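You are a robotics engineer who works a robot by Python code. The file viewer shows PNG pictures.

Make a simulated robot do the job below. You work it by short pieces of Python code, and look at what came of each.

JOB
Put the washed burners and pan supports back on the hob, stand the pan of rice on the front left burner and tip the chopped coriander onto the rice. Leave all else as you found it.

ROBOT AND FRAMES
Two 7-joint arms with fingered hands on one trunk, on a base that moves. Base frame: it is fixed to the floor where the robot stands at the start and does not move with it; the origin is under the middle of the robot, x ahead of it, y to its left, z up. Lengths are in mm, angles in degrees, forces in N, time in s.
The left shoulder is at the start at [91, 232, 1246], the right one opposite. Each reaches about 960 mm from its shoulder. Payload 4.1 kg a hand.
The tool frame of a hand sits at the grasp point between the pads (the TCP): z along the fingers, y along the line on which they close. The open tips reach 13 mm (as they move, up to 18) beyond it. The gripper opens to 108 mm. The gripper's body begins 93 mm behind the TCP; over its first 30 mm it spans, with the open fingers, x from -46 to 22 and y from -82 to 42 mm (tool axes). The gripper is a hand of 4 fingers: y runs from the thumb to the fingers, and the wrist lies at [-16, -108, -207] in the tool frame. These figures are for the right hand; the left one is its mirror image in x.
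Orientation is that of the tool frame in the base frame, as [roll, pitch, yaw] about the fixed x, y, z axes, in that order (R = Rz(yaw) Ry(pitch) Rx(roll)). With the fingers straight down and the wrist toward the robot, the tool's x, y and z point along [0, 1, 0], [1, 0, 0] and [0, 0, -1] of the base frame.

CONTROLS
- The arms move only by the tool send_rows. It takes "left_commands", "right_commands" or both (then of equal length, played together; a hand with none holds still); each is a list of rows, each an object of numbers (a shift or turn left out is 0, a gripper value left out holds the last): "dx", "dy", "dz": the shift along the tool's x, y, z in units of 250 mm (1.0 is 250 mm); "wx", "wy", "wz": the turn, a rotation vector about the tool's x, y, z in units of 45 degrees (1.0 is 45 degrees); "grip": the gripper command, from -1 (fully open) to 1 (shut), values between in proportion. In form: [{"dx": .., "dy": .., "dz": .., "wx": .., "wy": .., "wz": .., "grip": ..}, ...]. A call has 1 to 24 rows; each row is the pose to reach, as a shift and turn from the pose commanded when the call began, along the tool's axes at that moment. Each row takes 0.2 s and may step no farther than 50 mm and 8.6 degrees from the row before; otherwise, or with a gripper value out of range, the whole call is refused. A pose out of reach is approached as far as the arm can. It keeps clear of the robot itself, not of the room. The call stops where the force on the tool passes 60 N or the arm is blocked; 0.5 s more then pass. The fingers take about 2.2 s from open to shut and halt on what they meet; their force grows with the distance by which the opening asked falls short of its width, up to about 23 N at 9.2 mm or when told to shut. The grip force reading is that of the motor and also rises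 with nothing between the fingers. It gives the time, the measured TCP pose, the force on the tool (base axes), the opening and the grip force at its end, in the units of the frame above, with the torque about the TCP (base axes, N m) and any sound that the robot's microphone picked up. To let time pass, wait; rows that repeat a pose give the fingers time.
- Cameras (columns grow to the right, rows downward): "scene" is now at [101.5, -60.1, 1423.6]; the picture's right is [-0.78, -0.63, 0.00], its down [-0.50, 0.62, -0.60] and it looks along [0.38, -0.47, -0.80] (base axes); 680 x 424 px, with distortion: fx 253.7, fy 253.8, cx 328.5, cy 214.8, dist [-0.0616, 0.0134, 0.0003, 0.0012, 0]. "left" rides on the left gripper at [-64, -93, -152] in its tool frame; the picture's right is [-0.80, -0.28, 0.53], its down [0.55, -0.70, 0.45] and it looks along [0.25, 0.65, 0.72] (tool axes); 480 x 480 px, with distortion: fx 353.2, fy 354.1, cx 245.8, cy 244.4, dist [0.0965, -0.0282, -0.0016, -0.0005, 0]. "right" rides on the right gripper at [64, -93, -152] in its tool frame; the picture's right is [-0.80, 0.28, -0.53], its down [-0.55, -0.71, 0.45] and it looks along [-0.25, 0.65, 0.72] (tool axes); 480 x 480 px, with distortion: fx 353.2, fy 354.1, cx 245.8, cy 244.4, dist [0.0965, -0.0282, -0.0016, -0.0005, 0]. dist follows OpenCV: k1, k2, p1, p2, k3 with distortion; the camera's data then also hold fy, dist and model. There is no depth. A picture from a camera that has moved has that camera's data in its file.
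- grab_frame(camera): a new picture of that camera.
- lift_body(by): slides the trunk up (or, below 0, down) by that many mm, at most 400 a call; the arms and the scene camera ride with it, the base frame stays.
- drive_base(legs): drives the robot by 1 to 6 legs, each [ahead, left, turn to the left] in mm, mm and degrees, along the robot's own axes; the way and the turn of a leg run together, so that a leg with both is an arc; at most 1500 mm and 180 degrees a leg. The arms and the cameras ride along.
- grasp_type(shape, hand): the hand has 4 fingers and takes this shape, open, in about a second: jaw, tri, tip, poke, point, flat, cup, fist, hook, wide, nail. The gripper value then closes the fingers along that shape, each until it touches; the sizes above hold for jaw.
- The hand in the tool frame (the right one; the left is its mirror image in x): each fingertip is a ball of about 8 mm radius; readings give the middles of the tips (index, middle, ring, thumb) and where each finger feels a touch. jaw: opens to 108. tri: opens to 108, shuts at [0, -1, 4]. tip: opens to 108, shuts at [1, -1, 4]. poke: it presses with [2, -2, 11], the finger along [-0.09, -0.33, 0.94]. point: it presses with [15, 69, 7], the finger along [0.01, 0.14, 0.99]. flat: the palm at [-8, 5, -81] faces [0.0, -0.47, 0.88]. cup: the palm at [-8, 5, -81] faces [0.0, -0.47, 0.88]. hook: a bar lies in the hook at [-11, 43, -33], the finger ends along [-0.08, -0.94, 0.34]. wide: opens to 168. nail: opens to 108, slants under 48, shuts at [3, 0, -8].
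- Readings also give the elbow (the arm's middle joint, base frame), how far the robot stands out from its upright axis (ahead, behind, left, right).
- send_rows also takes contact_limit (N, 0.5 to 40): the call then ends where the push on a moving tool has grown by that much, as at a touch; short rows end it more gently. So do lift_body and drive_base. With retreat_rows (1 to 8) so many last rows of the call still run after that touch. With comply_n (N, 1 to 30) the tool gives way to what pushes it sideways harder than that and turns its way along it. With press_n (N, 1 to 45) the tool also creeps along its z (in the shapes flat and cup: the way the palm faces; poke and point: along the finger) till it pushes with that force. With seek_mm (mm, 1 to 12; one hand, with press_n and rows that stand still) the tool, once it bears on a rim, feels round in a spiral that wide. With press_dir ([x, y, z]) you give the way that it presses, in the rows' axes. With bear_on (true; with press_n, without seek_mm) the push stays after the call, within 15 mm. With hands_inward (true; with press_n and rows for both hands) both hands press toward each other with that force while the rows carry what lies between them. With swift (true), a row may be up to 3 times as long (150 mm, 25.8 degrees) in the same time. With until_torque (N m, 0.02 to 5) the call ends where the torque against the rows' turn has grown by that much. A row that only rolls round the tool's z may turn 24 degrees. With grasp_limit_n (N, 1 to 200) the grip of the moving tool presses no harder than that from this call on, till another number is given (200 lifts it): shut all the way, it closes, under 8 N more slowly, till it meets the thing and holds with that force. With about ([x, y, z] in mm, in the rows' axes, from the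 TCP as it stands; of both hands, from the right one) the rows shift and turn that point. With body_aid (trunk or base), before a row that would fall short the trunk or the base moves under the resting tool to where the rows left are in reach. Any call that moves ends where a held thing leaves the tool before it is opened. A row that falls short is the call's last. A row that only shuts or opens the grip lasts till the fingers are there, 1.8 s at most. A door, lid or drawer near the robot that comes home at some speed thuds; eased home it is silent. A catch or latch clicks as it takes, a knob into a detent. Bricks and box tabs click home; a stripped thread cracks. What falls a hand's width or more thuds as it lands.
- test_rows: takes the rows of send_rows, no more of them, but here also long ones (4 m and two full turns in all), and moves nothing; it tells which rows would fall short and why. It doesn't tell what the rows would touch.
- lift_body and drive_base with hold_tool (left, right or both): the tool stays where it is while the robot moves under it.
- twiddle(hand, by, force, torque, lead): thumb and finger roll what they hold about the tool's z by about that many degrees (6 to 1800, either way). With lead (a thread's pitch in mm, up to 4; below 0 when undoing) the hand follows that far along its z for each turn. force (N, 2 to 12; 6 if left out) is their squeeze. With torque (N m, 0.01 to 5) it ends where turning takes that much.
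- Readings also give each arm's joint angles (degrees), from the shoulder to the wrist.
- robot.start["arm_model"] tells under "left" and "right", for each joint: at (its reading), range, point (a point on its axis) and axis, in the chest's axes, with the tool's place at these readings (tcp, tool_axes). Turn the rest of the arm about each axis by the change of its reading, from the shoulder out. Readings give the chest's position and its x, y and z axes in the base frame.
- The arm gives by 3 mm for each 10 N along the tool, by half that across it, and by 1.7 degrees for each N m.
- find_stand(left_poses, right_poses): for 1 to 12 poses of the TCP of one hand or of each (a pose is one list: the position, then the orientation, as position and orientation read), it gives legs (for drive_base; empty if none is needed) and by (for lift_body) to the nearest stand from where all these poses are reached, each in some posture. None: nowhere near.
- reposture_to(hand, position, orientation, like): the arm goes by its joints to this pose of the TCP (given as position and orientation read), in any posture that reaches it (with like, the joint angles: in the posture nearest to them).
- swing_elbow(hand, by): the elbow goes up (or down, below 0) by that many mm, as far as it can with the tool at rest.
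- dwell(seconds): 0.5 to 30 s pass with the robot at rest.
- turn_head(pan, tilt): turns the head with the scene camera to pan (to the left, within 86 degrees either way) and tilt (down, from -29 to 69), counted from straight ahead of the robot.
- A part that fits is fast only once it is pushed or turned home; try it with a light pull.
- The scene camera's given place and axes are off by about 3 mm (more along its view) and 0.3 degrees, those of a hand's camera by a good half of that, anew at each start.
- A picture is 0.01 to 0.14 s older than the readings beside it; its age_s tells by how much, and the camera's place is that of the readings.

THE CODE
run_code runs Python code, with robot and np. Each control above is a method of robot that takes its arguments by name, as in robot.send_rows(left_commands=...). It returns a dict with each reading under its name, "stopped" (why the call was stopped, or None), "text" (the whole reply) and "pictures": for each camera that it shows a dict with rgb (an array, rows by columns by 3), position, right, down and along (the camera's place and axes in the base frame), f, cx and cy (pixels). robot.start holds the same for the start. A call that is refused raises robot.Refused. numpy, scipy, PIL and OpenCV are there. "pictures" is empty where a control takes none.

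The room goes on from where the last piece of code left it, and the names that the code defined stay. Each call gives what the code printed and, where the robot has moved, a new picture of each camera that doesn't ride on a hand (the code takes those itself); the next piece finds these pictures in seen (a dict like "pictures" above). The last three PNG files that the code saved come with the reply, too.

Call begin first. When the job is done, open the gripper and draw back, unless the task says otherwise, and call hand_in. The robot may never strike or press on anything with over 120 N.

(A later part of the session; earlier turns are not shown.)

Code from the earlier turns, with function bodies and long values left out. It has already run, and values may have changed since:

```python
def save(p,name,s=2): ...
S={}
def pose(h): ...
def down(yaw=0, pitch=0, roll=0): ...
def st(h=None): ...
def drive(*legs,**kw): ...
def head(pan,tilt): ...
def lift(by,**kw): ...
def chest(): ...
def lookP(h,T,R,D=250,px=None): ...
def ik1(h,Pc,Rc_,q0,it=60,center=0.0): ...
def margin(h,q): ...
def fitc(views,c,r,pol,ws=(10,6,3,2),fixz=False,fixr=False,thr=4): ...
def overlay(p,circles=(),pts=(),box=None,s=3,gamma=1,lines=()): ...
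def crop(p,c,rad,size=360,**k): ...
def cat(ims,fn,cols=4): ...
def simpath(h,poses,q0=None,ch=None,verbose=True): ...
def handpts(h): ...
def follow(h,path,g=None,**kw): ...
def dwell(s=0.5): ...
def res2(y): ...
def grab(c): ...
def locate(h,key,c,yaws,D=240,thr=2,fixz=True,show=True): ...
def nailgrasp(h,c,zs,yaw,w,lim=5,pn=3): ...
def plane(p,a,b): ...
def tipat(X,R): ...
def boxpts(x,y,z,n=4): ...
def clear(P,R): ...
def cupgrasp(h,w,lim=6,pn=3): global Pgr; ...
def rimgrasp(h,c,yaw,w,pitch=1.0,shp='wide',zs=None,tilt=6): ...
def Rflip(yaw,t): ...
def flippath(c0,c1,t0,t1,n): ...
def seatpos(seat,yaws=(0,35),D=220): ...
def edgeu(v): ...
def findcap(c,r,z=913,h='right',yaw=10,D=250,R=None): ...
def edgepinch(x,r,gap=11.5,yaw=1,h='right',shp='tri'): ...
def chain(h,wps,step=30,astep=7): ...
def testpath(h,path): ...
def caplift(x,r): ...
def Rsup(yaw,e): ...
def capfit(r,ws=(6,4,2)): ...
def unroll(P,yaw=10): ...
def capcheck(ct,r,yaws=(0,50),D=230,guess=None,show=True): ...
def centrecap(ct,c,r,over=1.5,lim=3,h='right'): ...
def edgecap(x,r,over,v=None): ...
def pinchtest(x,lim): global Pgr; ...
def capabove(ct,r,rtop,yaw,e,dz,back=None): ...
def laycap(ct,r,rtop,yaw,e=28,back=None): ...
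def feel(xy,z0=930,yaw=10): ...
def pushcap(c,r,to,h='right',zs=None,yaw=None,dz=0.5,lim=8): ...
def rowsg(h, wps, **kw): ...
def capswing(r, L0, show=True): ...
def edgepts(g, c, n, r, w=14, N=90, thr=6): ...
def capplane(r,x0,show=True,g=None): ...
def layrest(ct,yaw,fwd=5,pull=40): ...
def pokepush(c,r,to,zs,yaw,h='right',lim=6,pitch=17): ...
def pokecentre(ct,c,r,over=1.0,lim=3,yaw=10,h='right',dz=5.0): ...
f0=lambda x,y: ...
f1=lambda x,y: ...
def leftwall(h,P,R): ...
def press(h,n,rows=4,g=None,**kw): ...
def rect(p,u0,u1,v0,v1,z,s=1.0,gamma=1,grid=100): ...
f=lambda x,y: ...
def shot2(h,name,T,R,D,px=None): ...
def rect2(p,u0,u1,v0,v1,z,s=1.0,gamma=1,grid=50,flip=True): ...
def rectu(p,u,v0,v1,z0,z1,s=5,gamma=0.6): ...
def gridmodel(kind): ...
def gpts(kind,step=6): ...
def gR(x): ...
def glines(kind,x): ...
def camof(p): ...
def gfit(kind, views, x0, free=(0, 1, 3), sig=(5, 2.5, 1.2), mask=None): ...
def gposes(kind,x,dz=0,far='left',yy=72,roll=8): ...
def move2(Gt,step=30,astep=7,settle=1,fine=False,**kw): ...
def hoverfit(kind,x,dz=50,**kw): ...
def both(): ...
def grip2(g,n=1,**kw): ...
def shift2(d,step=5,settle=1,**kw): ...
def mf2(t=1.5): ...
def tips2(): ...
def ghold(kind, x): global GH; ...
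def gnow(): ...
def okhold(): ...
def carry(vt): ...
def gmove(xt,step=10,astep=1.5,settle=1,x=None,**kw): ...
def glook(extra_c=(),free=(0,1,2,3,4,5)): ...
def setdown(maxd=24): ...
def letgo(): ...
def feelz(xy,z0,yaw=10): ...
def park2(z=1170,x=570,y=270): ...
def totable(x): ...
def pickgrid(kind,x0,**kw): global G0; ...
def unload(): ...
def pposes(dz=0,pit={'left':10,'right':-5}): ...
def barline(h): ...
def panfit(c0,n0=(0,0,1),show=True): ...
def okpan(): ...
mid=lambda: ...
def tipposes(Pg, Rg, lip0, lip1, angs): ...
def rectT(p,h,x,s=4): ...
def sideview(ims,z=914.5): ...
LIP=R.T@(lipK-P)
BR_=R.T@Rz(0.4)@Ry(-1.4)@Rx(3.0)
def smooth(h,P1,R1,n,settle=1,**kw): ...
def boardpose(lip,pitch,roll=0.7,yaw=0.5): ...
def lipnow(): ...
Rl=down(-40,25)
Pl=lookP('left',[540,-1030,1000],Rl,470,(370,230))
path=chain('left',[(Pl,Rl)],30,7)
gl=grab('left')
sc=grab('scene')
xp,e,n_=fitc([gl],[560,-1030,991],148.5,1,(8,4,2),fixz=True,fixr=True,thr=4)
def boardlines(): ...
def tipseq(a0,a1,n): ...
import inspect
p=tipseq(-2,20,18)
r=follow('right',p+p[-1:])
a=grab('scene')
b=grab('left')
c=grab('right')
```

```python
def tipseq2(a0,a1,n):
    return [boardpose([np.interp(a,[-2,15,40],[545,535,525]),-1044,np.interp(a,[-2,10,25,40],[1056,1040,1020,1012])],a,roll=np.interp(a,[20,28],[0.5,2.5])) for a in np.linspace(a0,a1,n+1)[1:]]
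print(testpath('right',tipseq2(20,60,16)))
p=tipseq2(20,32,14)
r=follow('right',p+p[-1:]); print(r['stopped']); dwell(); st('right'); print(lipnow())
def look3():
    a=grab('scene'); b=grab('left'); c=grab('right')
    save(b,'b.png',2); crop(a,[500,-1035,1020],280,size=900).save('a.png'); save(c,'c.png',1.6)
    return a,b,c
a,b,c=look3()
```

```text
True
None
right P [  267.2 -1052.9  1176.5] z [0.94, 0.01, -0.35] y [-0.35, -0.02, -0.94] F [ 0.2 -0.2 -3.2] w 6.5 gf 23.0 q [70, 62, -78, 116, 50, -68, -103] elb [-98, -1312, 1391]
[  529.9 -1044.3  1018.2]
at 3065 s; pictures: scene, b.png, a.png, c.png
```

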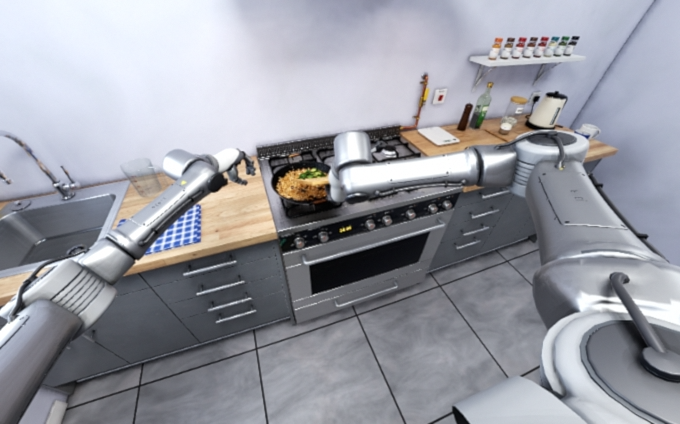

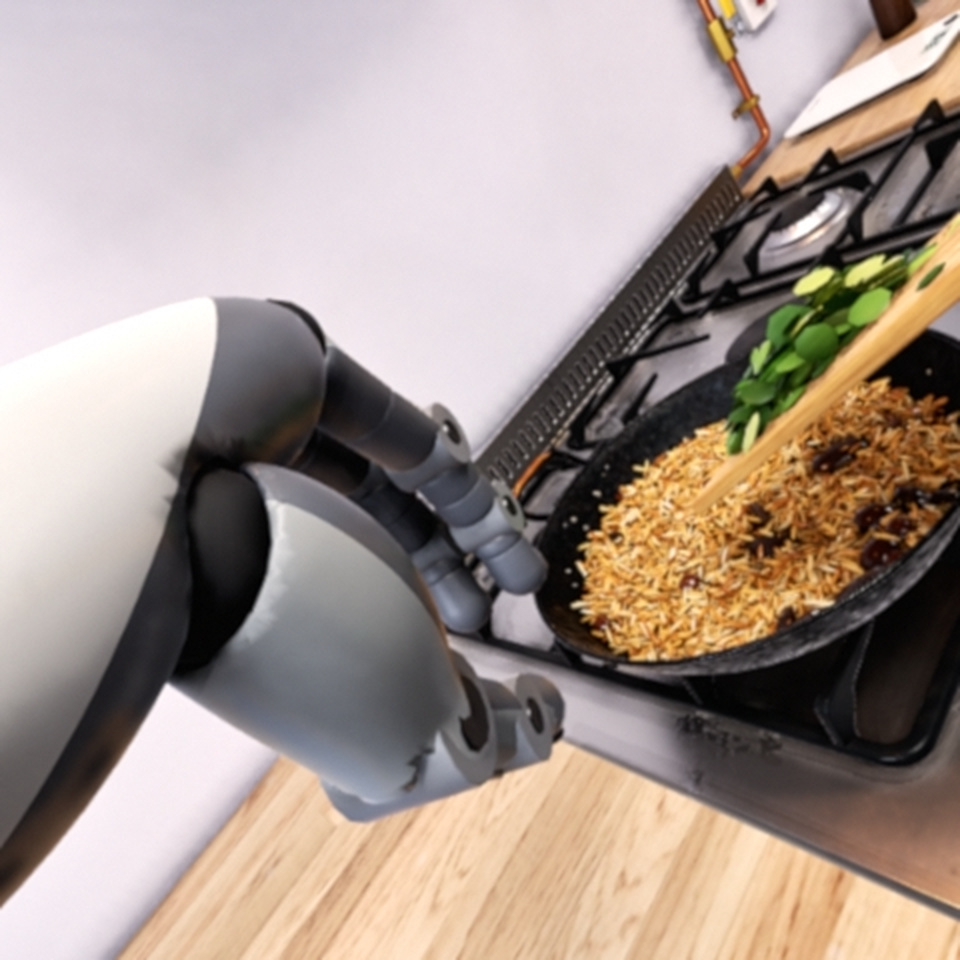

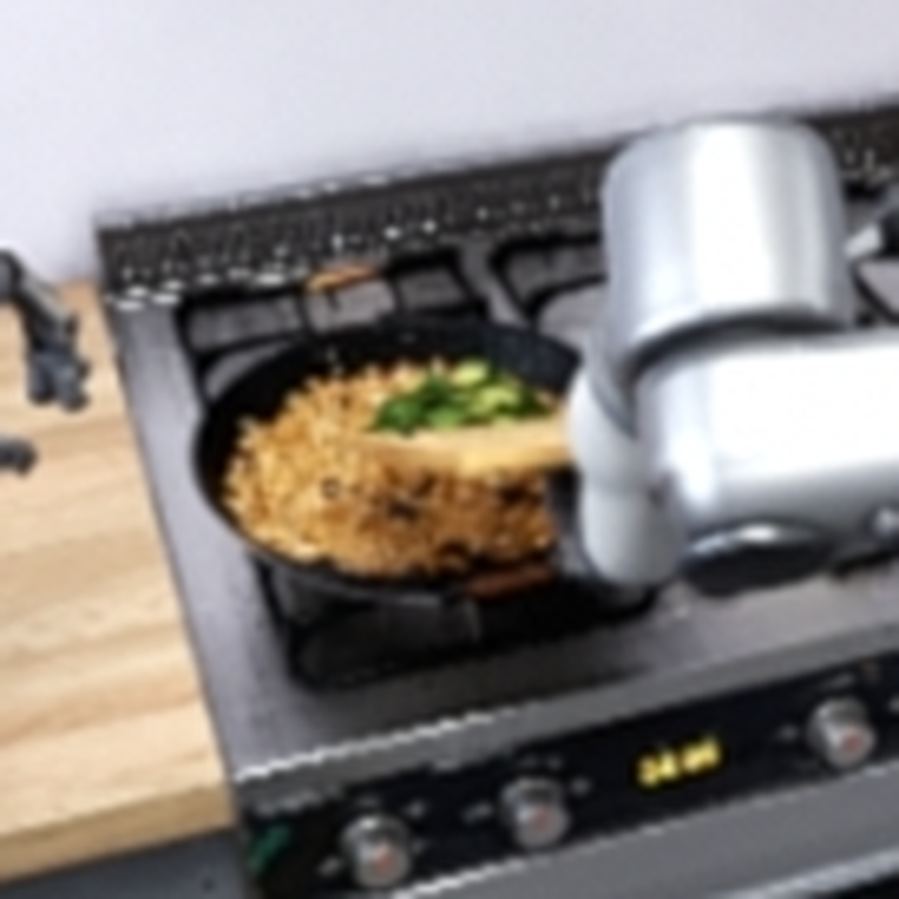

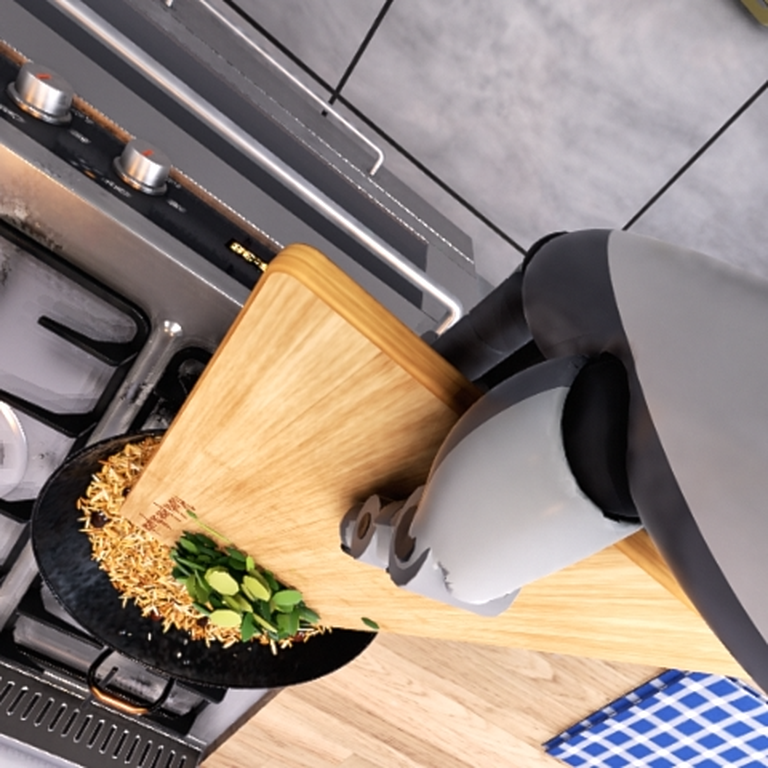

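```python
p=tipseq2(32,42,14)
r=follow('right',p+p[-1:]); print(r['stopped']); dwell(); st('right'); print(lipnow())
a,b,c=look3()
```

```text
None
right P [  293.6 -1053.1  1213. ] z [0.86, 0.01, -0.51] y [-0.51, -0.01, -0.86] F [ 0.   0.9 -4. ] w 6.3 gf 23.5 q [78, 59, -75, 105, 71, -73, -115] elb [-76, -1287, 1430]
[  524.5 -1044.8  1011.1]
at 3069 s; pictures: scene, b.png, a.png, c.png
```

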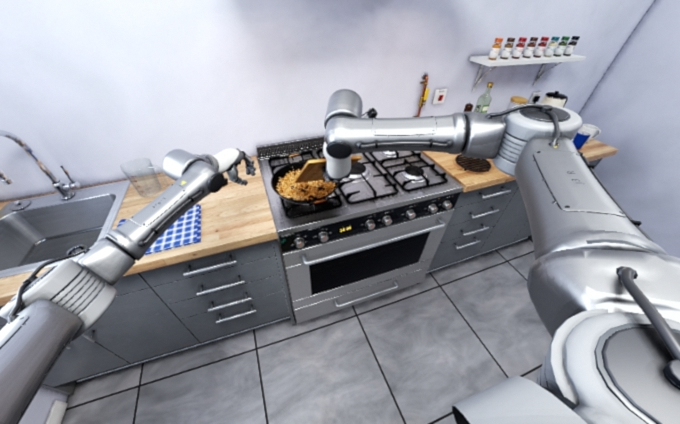

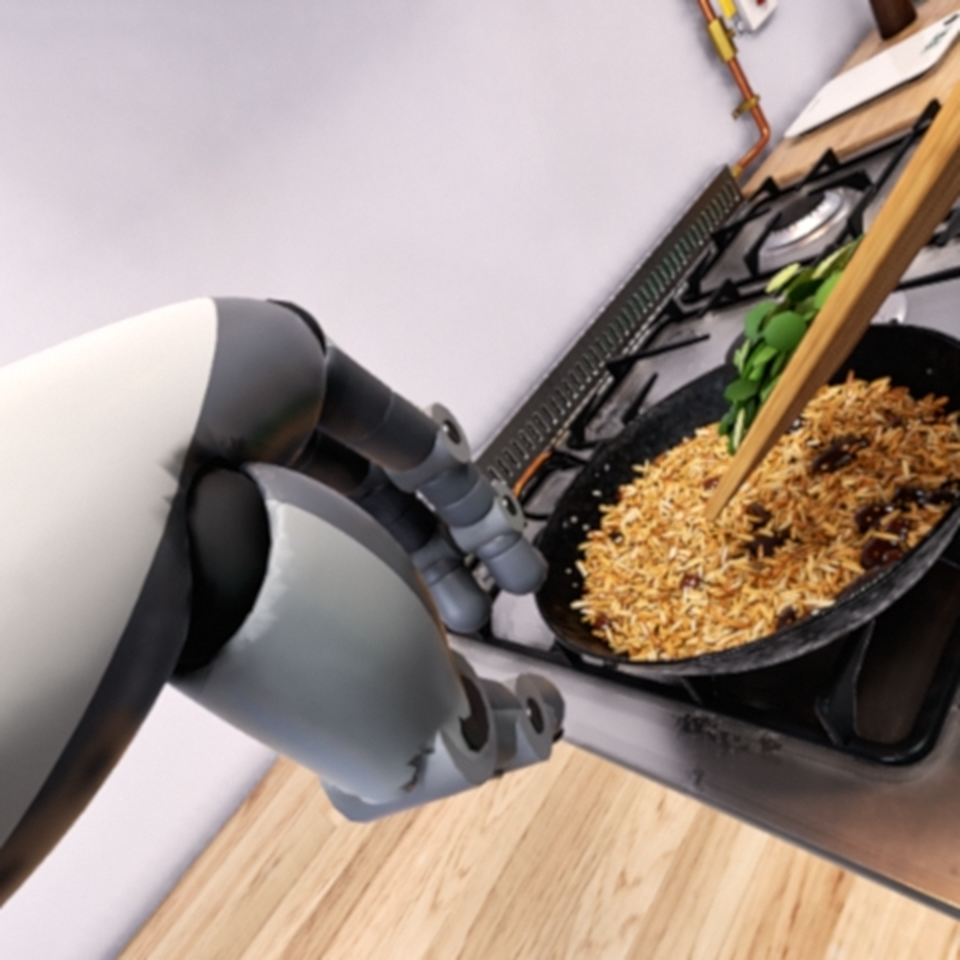

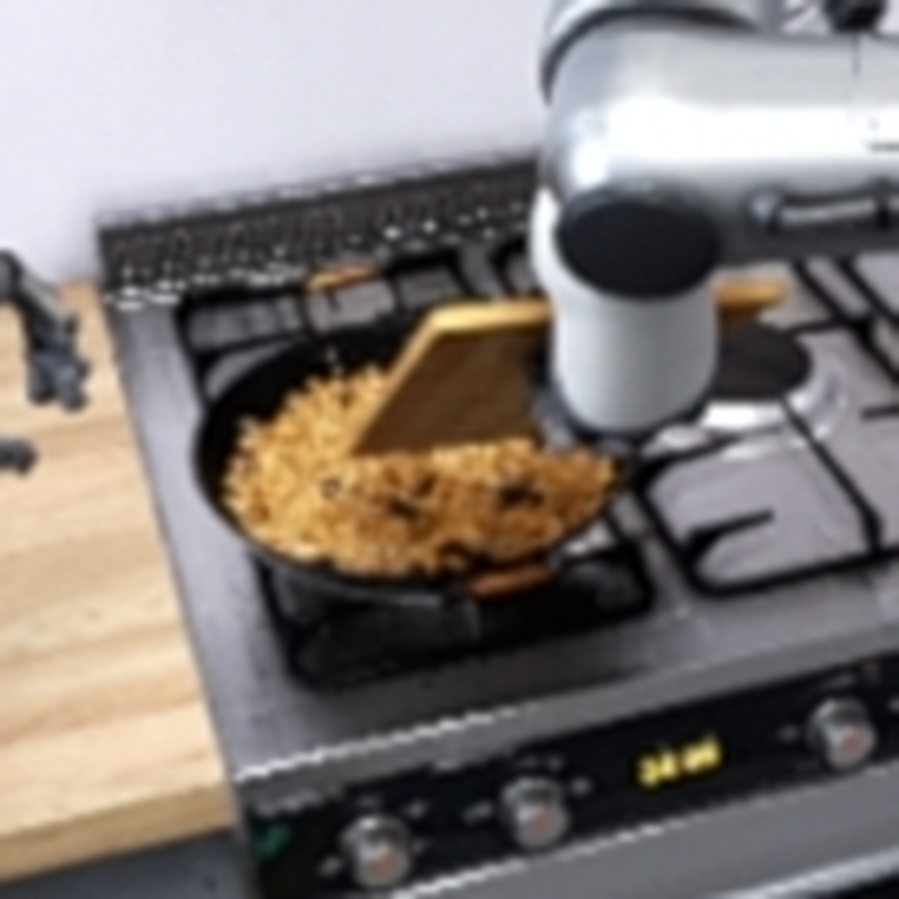

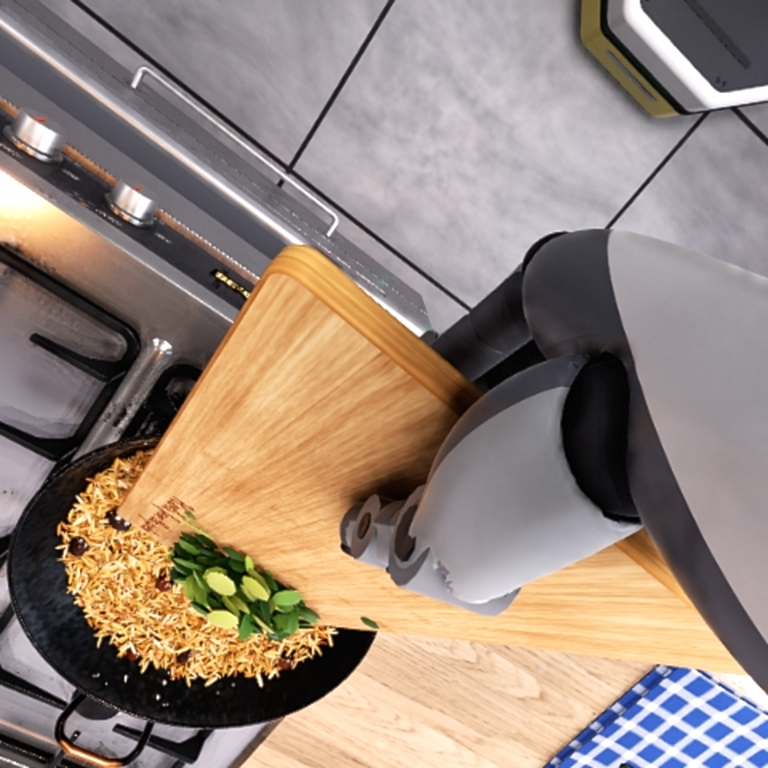

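```python
p=tipseq2(42,50,14)
print(testpath('right',p))
r=follow('right',p+p[-1:]); print(r['stopped']); dwell(); st('right'); print(lipnow())
a,b,c=look3()
```

```text
True
None
right P [  324.2 -1052.6  1244. ] z [0.78, 0.02, -0.62] y [-0.62, -0.02, -0.78] F [-0.9 -0.8 -3.5] w 6.3 gf 23.1 q [84, 54, -74, 90, 84, -81, -126] elb [-50, -1247, 1453]
[  524.7 -1043.4  1011.9]
at 3073 s; pictures: scene, b.png, a.png, c.png
```

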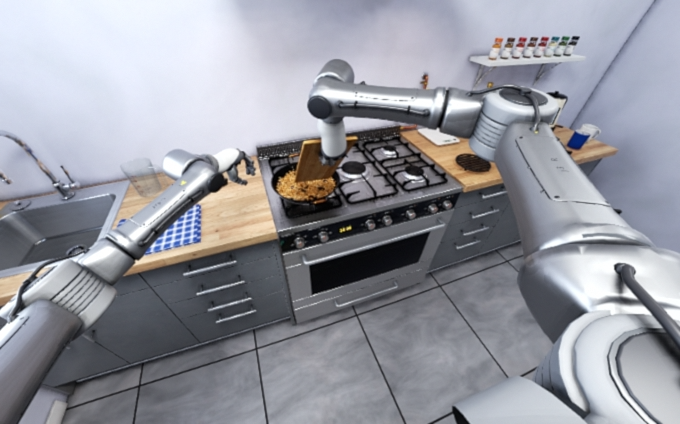

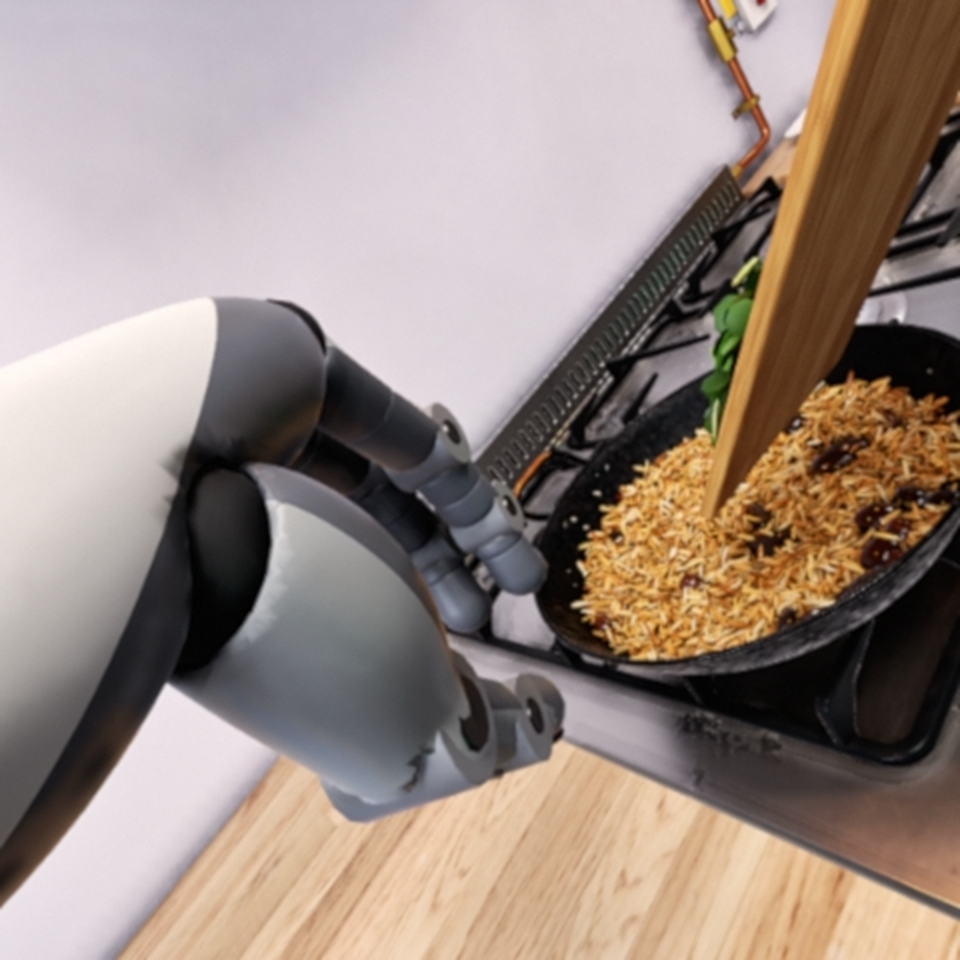

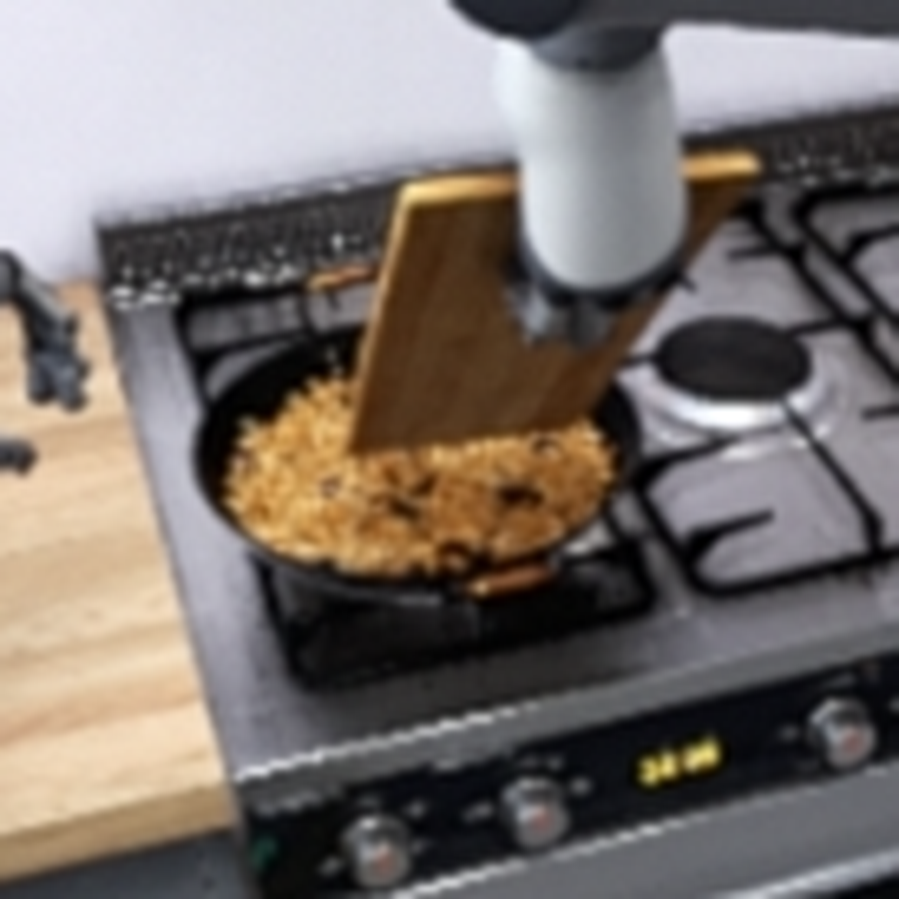

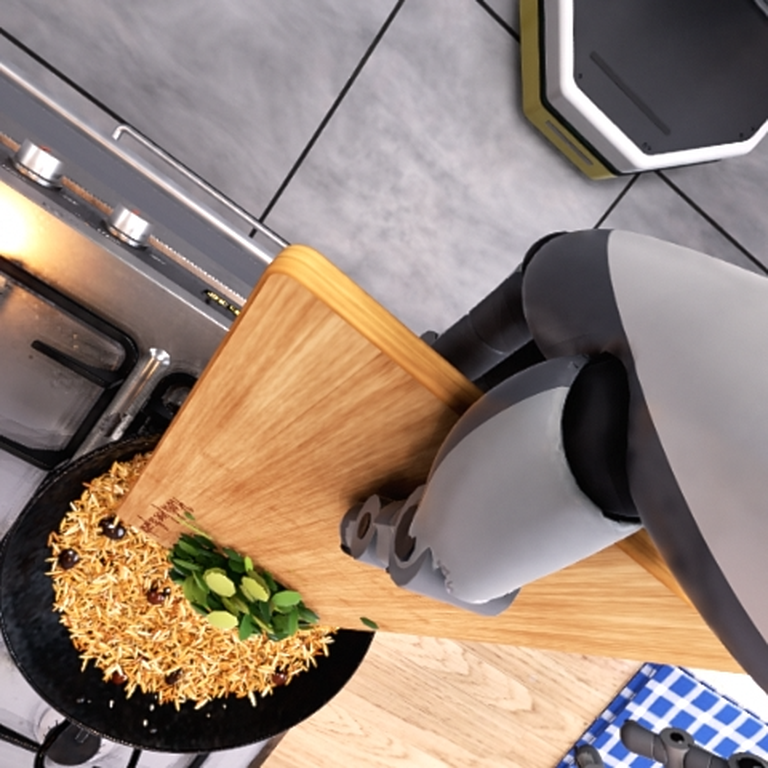

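```python
p=tipseq2(50,58,14)
print(testpath('right',p))
r=follow('right',p+p[-1:]); print(r['stopped']); dwell(); st('right'); print(lipnow())
a,b,c=look3()
```

```text
True
None
right P [  358.  -1053.3  1269.6] z [0.69, 0.01, -0.72] y [-0.72, -0.02, -0.69] F [-0.3 -0.3 -4. ] w 5.7 gf 22.8 q [89, 45, -72, 69, 91, -90, -139] elb [-21, -1186, 1466]
[  525.2 -1044.5  1012.4]
at 3078 s; pictures: scene, b.png, a.png, c.png
```

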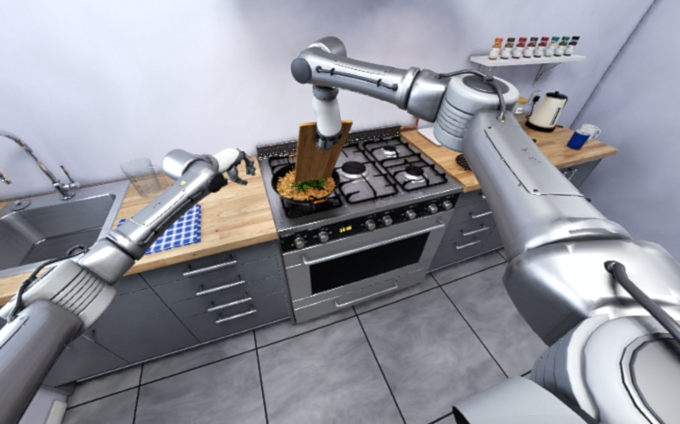

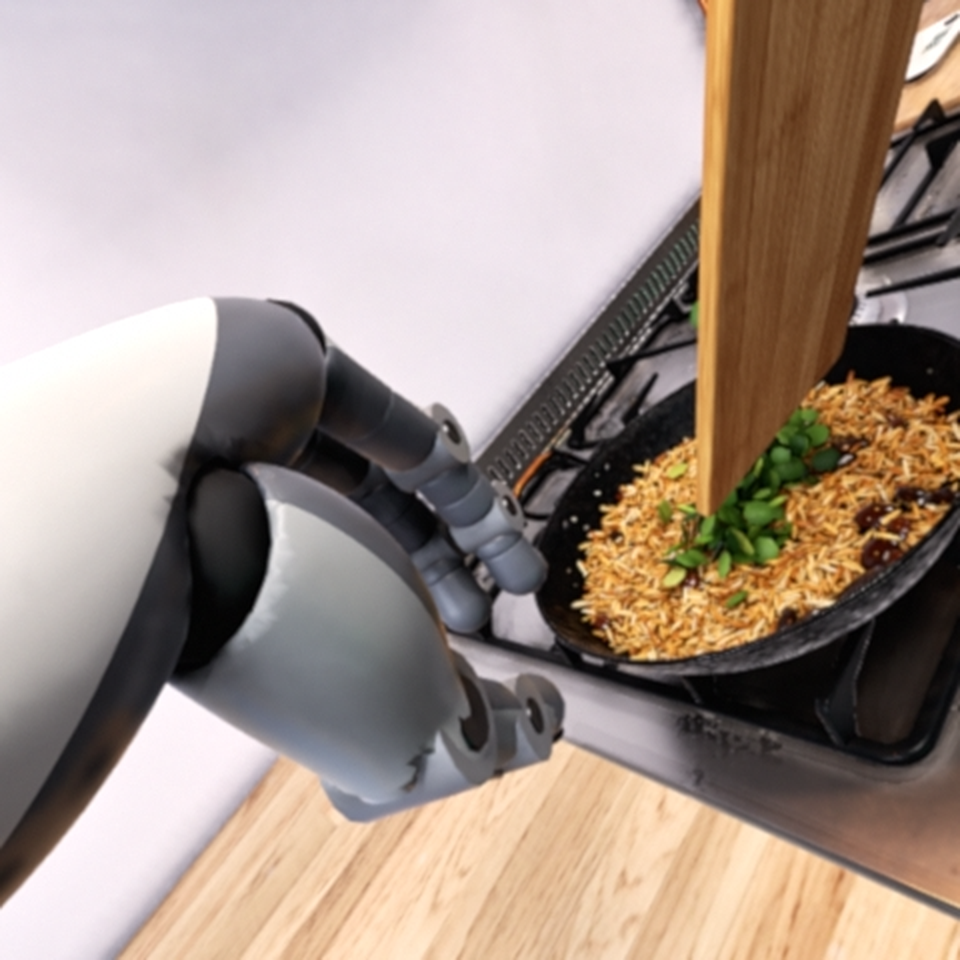

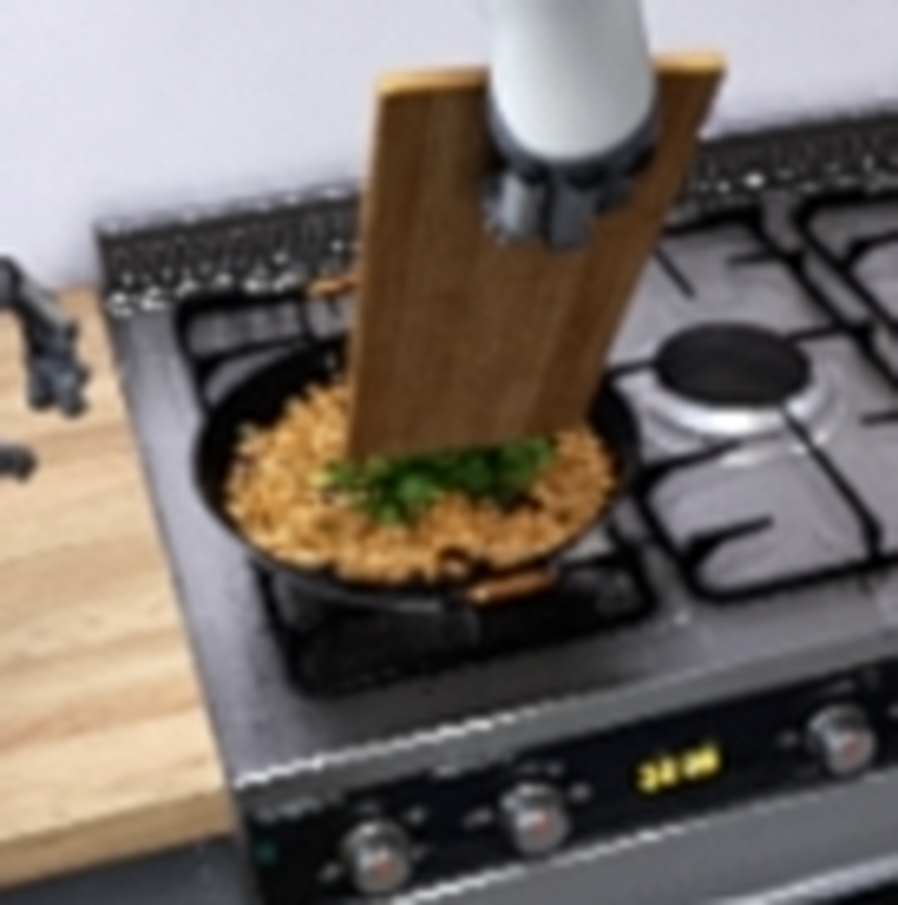

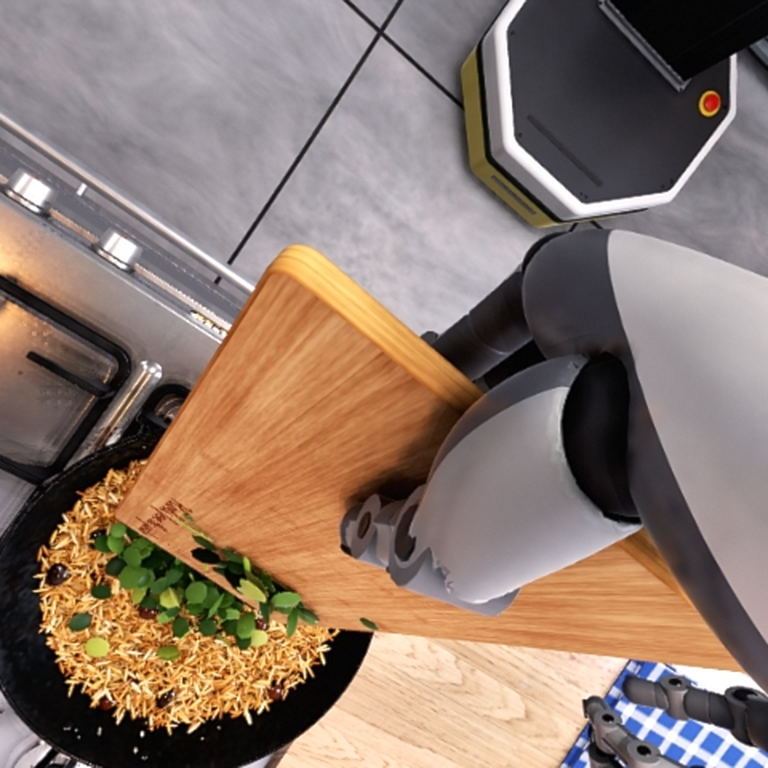

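```python
dwell(2.0)
a,b,c=look3()
print([j['range'] for j in robot.start['arm_model']['right']['joints']] if 'joints' in robot.start['arm_model']['right'] else robot.start['arm_model']['right'])
st()
```

```text
{'at': [-5.11, 146.66, -27.2, 131.28, 49.65, -3.39, 87.35], 'range': [[-66.0, 170.0], [-23.0, 147.0], [-147.0, 147.0], [2.0, 144.0], [-164.0, 164.0], [-115.0, 115.0], [-172.0, 172.0]], 'point': [[65.8, -163.8, 0.8], [63.8, -237.3, 1.0], [70.0, -300.4, 96.8], [111.4, -460.4, 310.2], [194.6, -475.7, 239.5], [382.8, -465.7, 101.2], [416.1, -465.8, 57.4]], 'axis': [[-0.001, -0.9549, 0.297], [-0.9963, 0.0264, 0.0816], [0.0537, -0.549, 0.8341], [0.5149, 0.7309, 0.448], [0.6075, 0.0576, -0.7922], [0.7943, -0.0451, 0.6058], [0.6064, -0.0015, -0.7952]], 'slides': [False, False, False, False, False, False, False], 'tcp': [492.2, -449.9, -105.2], 'tool_axes': [[0.0, 1.0, -0.0019], [1.0, 0.0, 0.0057], [0.0057, -0.0019, -1.0]]}
left P [ 406.2 -801.  1148.7] z [0.32, -0.27, -0.91] y [0.7, -0.58, 0.42] F [-0.6  0.2 -0.1] w 22.1 gf 0.1 q [62, 25, -48, 69, 52, -35, 9] elb [-31, -504, 1261]
right P [  358.  -1053.3  1269.6] z [0.69, 0.01, -0.72] y [-0.72, -0.02, -0.69] F [-0.1  0.5 -3.6] w 5.7 gf 23.4 q [89, 45, -72, 69, 91, -90, -139] elb [-21, -1186, 1466]
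base [-468.7 -811.3    0. ] chest z 1394.1 out [917.0, 289.0, 396.0, 448.0] t 3079.6
at 3080 s; pictures: scene, b.png, a.png, c.png
```

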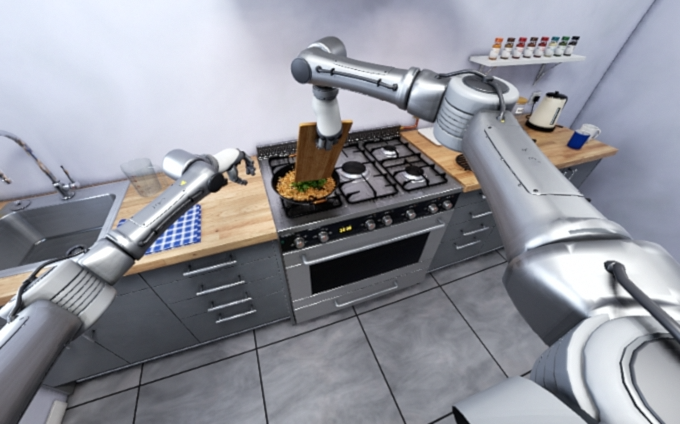

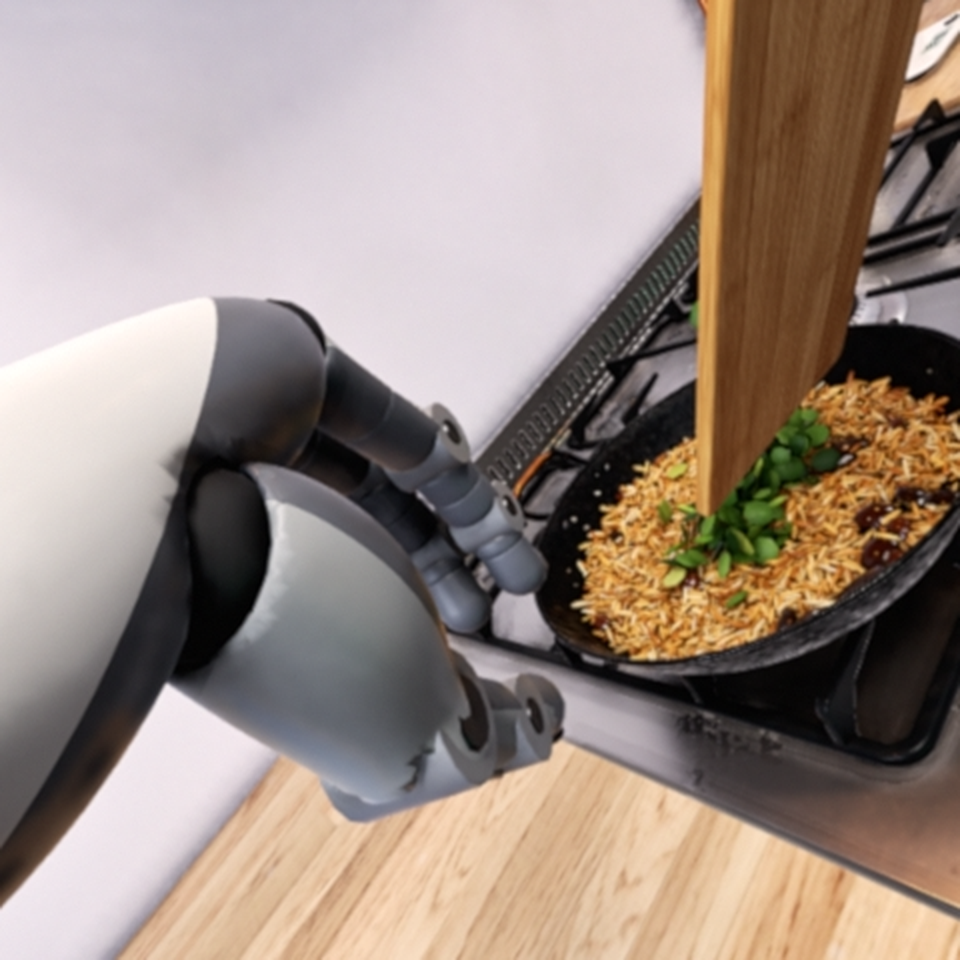

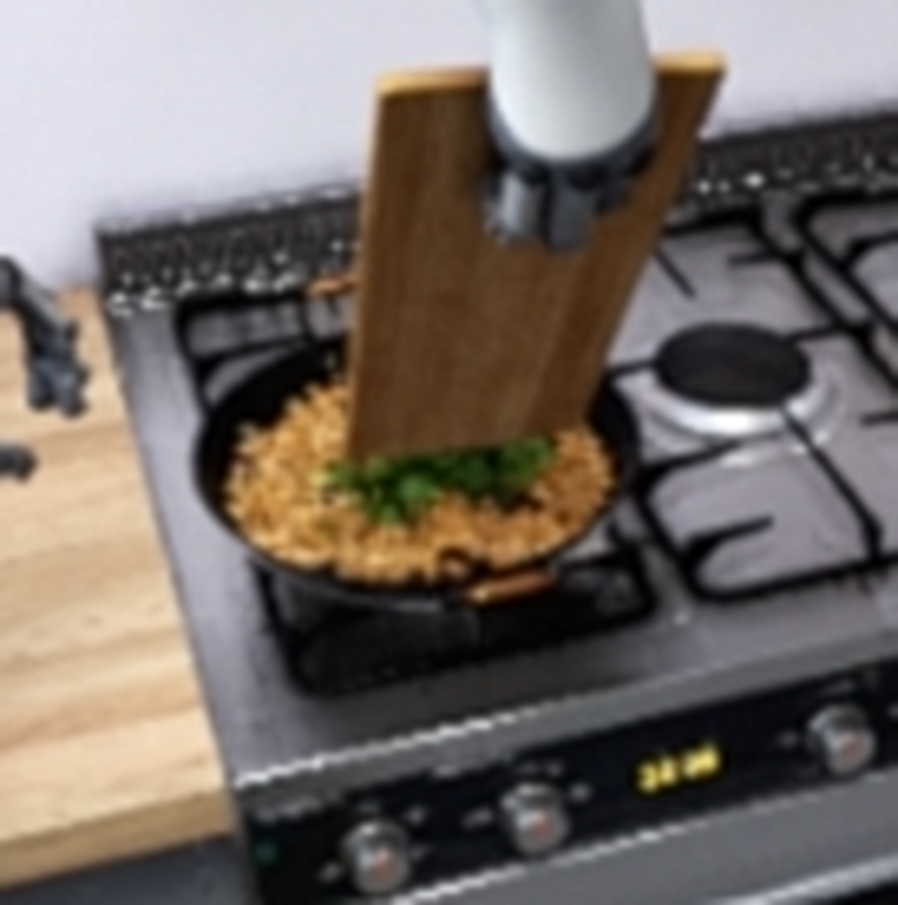

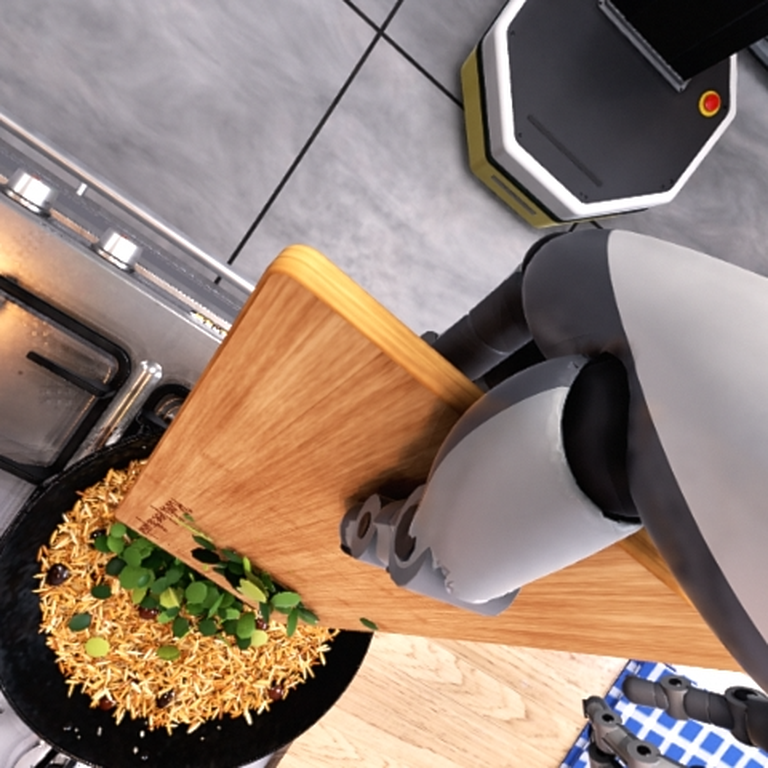

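```python
c0,Rch=chest()
for du,dv,dz in [(0,0,0),(100,0,0),(150,0,0),(150,0,60),(200,0,60),(200,-100,60),(200,100,60),(250,0,100)]:
    print('--',du,dv,dz)
    q=np.array(S['right_joint angles'],float); c=c0+[du,dv,dz]
    out=[]
    for a in [58,62,66,70,74,78,82,86,90]:
        P,R=boardpose([535,-1044,1012],a,roll=2)
        for k in range(3): q,ok,pts=ik1('right',Rch.T@(P-c),Rch.T@R,q,it=18,center=0.15)
        W=c+np.array(pts)@Rch.T
        if a in (58,70,78,86): print(a,ok,round(margin('right',q)),np.round(q).astype(int).tolist(),'elb',np.round(W[3]).astype(int).tolist(),'w5',np.round(W[5]).astype(int).tolist(),'w6',np.round(W[6]).astype(int).tolist())
head(-18,0); a=grab('scene'); save(a,'a.png',2)
```

```text
-- 0 0 0
58 True 27 [92, 42, -77, 63, 94, -88, -143] elb [-12, -1169, 1471] w5 [305, -1036, 1494] w6 [311, -1036, 1440]
70 False 13 [94, 33, -69, 42, 92, -102, -153] elb [4, -1106, 1474] w5 [336, -1035, 1529] w6 [334, -1037, 1474]
78 False 6 [95, 33, -69, 42, 93, -109, -153] elb [3, -1106, 1483] w5 [333, -1035, 1547] w6 [326, -1038, 1492]
86 False 1 [96, 34, -69, 42, 93, -114, -152] elb [1, -1105, 1491] w5 [330, -1034, 1561] w6 [320, -1039, 1508]
-- 100 0 0
58 True 30 [90, 58, -77, 95, 96, -85, -125] elb [41, -1256, 1490] w5 [305, -1036, 1494] w6 [311, -1036, 1440]
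70 True 16 [98, 41, -81, 57, 107, -99, -146] elb [87, -1150, 1505] w5 [410, -1035, 1532] w6 [405, -1035, 1477]
78 False 1 [98, 26, -67, 25, 90, -114, -160] elb [107, -1052, 1488] w5 [444, -1035, 1552] w6 [433, -1037, 1499]
86 False 0 [99, 26, -68, 25, 90, -115, -159] elb [105, -1052, 1498] w5 [440, -1035, 1572] w6 [429, -1038, 1518]
-- 150 0 0
58 True 30 [90, 63, -77, 107, 96, -85, -119] elb [67, -1285, 1496] w5 [305, -1036, 1494] w6 [311, -1036, 1440]
70 True 20 [98, 51, -82, 77, 110, -95, -136] elb [112, -1205, 1521] w5 [410, -1035, 1532] w6 [405, -1035, 1477]
78 True 6 [100, 34, -81, 41, 109, -109, -153] elb [149, -1101, 1506] w5 [484, -1034, 1544] w6 [471, -1035, 1491]
86 False 0 [95, 33, -63, 41, 94, -115, -151] elb [153, -1103, 1484] w5 [482, -1036, 1557] w6 [471, -1036, 1504]
-- 150 0 60
58 True 34 [84, 62, -78, 109, 90, -81, -117] elb [72, -1288, 1523] w5 [305, -1036, 1494] w6 [311, -1036, 1440]
70 True 24 [92, 50, -82, 80, 106, -91, -134] elb [117, -1213, 1547] w5 [410, -1035, 1532] w6 [405, -1035, 1477]
78 True 11 [95, 36, -81, 48, 108, -104, -150] elb [151, -1120, 1536] w5 [484, -1034, 1544] w6 [471, -1035, 1491]
86 False 0 [98, 15, -70, 2, 87, -114, -172] elb [155, -979, 1525] w5 [492, -1035, 1564] w6 [476, -1037, 1512]
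-- 200 0 60
58 True 24 [83, 67, -77, 120, 89, -81, -111] elb [101, -1311, 1528] w5 [305, -1036, 1494] w6 [311, -1036, 1440]
70 True 26 [93, 57, -82, 94, 107, -89, -127] elb [143, -1249, 1559] w5 [410, -1035, 1532] w6 [405, -1035, 1477]
78 True 16 [95, 47, -83, 71, 112, -99, -139] elb [177, -1188, 1555] w5 [484, -1034, 1544] w6 [471, -1035, 1491]
86 False 0 [93, 25, -67, 25, 94, -115, -160] elb [212, -1053, 1514] w5 [553, -1034, 1547] w6 [536, -1034, 1495]
-- 200 -100 60
58 True 27 [88, 54, -80, 117, 89, -81, -101] elb [153, -1342, 1531] w5 [305, -1036, 1494] w6 [311, -1036, 1440]
70 True 27 [96, 47, -83, 91, 108, -88, -119] elb [176, -1285, 1561] w5 [410, -1035, 1532] w6 [405, -1035, 1477]
78 True 17 [97, 37, -82, 67, 113, -98, -132] elb [197, -1223, 1554] w5 [484, -1034, 1544] w6 [471, -1035, 1491]
86 False 0 [96, 15, -62, 22, 91, -115, -154] elb [208, -1090, 1516] w5 [546, -1036, 1550] w6 [528, -1036, 1498]
-- 200 100 60
58 True 26 [78, 77, -75, 118, 90, -79, -124] elb [44, -1258, 1528] w5 [305, -1036, 1494] w6 [311, -1036, 1440]
70 True 25 [89, 65, -81, 92, 105, -90, -137] elb [108, -1197, 1552] w5 [410, -1035, 1532] w6 [405, -1035, 1477]
78 True 14 [92, 54, -83, 69, 110, -101, -148] elb [155, -1133, 1551] w5 [484, -1034, 1544] w6 [471, -1035, 1491]
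86 False 0 [93, 28, -71, 17, 91, -115, -172] elb [210, -979, 1516] w5 [548, -1032, 1549] w6 [530, -1032, 1497]
-- 250 0 100
58 True 14 [78, 69, -79, 130, 83, -78, -104] elb [134, -1330, 1548] w5 [305, -1036, 1494] w6 [311, -1036, 1440]
70 True 31 [89, 62, -83, 107, 104, -84, -120] elb [175, -1280, 1584] w5 [410, -1035, 1532] w6 [405, -1035, 1477]
78 True 22 [91, 53, -83, 88, 112, -93, -130] elb [206, -1233, 1585] w5 [484, -1034, 1544] w6 [471, -1035, 1491]
86 True 11 [93, 42, -84, 62, 115, -104, -143] elb [241, -1162, 1572] w5 [558, -1034, 1546] w6 [538, -1034, 1495]
at 3081 s; pictures: scene, a.png
```

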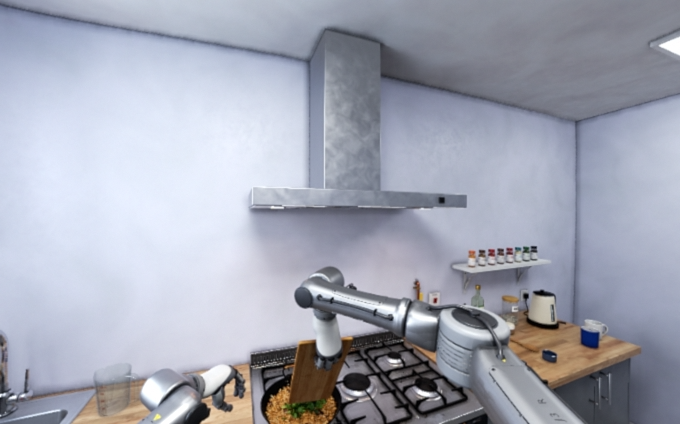

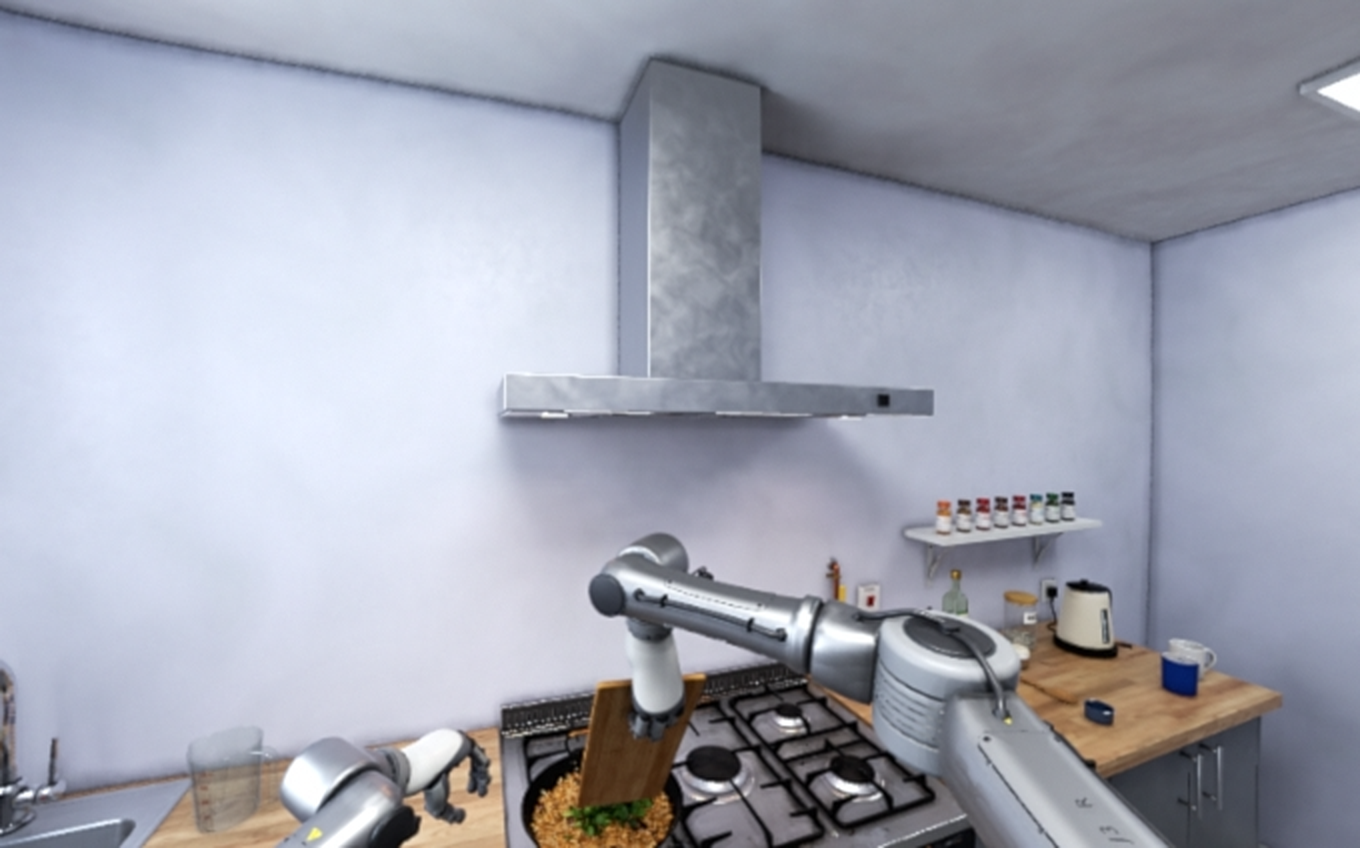

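```python
head(-22,40)
r=lift(60,hold_tool='both'); print(r['stopped']); print(lipnow())
r=drive([200,-30,0],hold_tool='both'); print(r['stopped']); st(); print(lipnow())
a,b,c=look3()
```

```text
> right hand out of reach, approached as far as the arm can : row 1
None
[  525.5 -1044.5  1013.5]
None
left P [ 403.4 -800.6 1150.9] z [0.32, -0.27, -0.91] y [0.7, -0.58, 0.42] F [-0.9  0.1  0.2] w 22.1 gf 0.1 q [35, 34, -43, 113, 25, -50, 28] elb [47, -430, 1186]
right P [  356.6 -1052.   1270.2] z [0.68, 0.01, -0.73] y [-0.73, -0.02, -0.68] F [ 0.   0.  -2.9] w 5.7 gf 23.0 q [83, 64, -72, 121, 91, -85, -106] elb [107, -1329, 1510]
base [-265.9 -841.5    0. ] chest z 1435.3 out [717.0, 289.0, 491.0, 558.0] t 3089.2
[  522.  -1043.7  1011.8]
at 3089 s; pictures: scene, b.png, a.png, c.png
```

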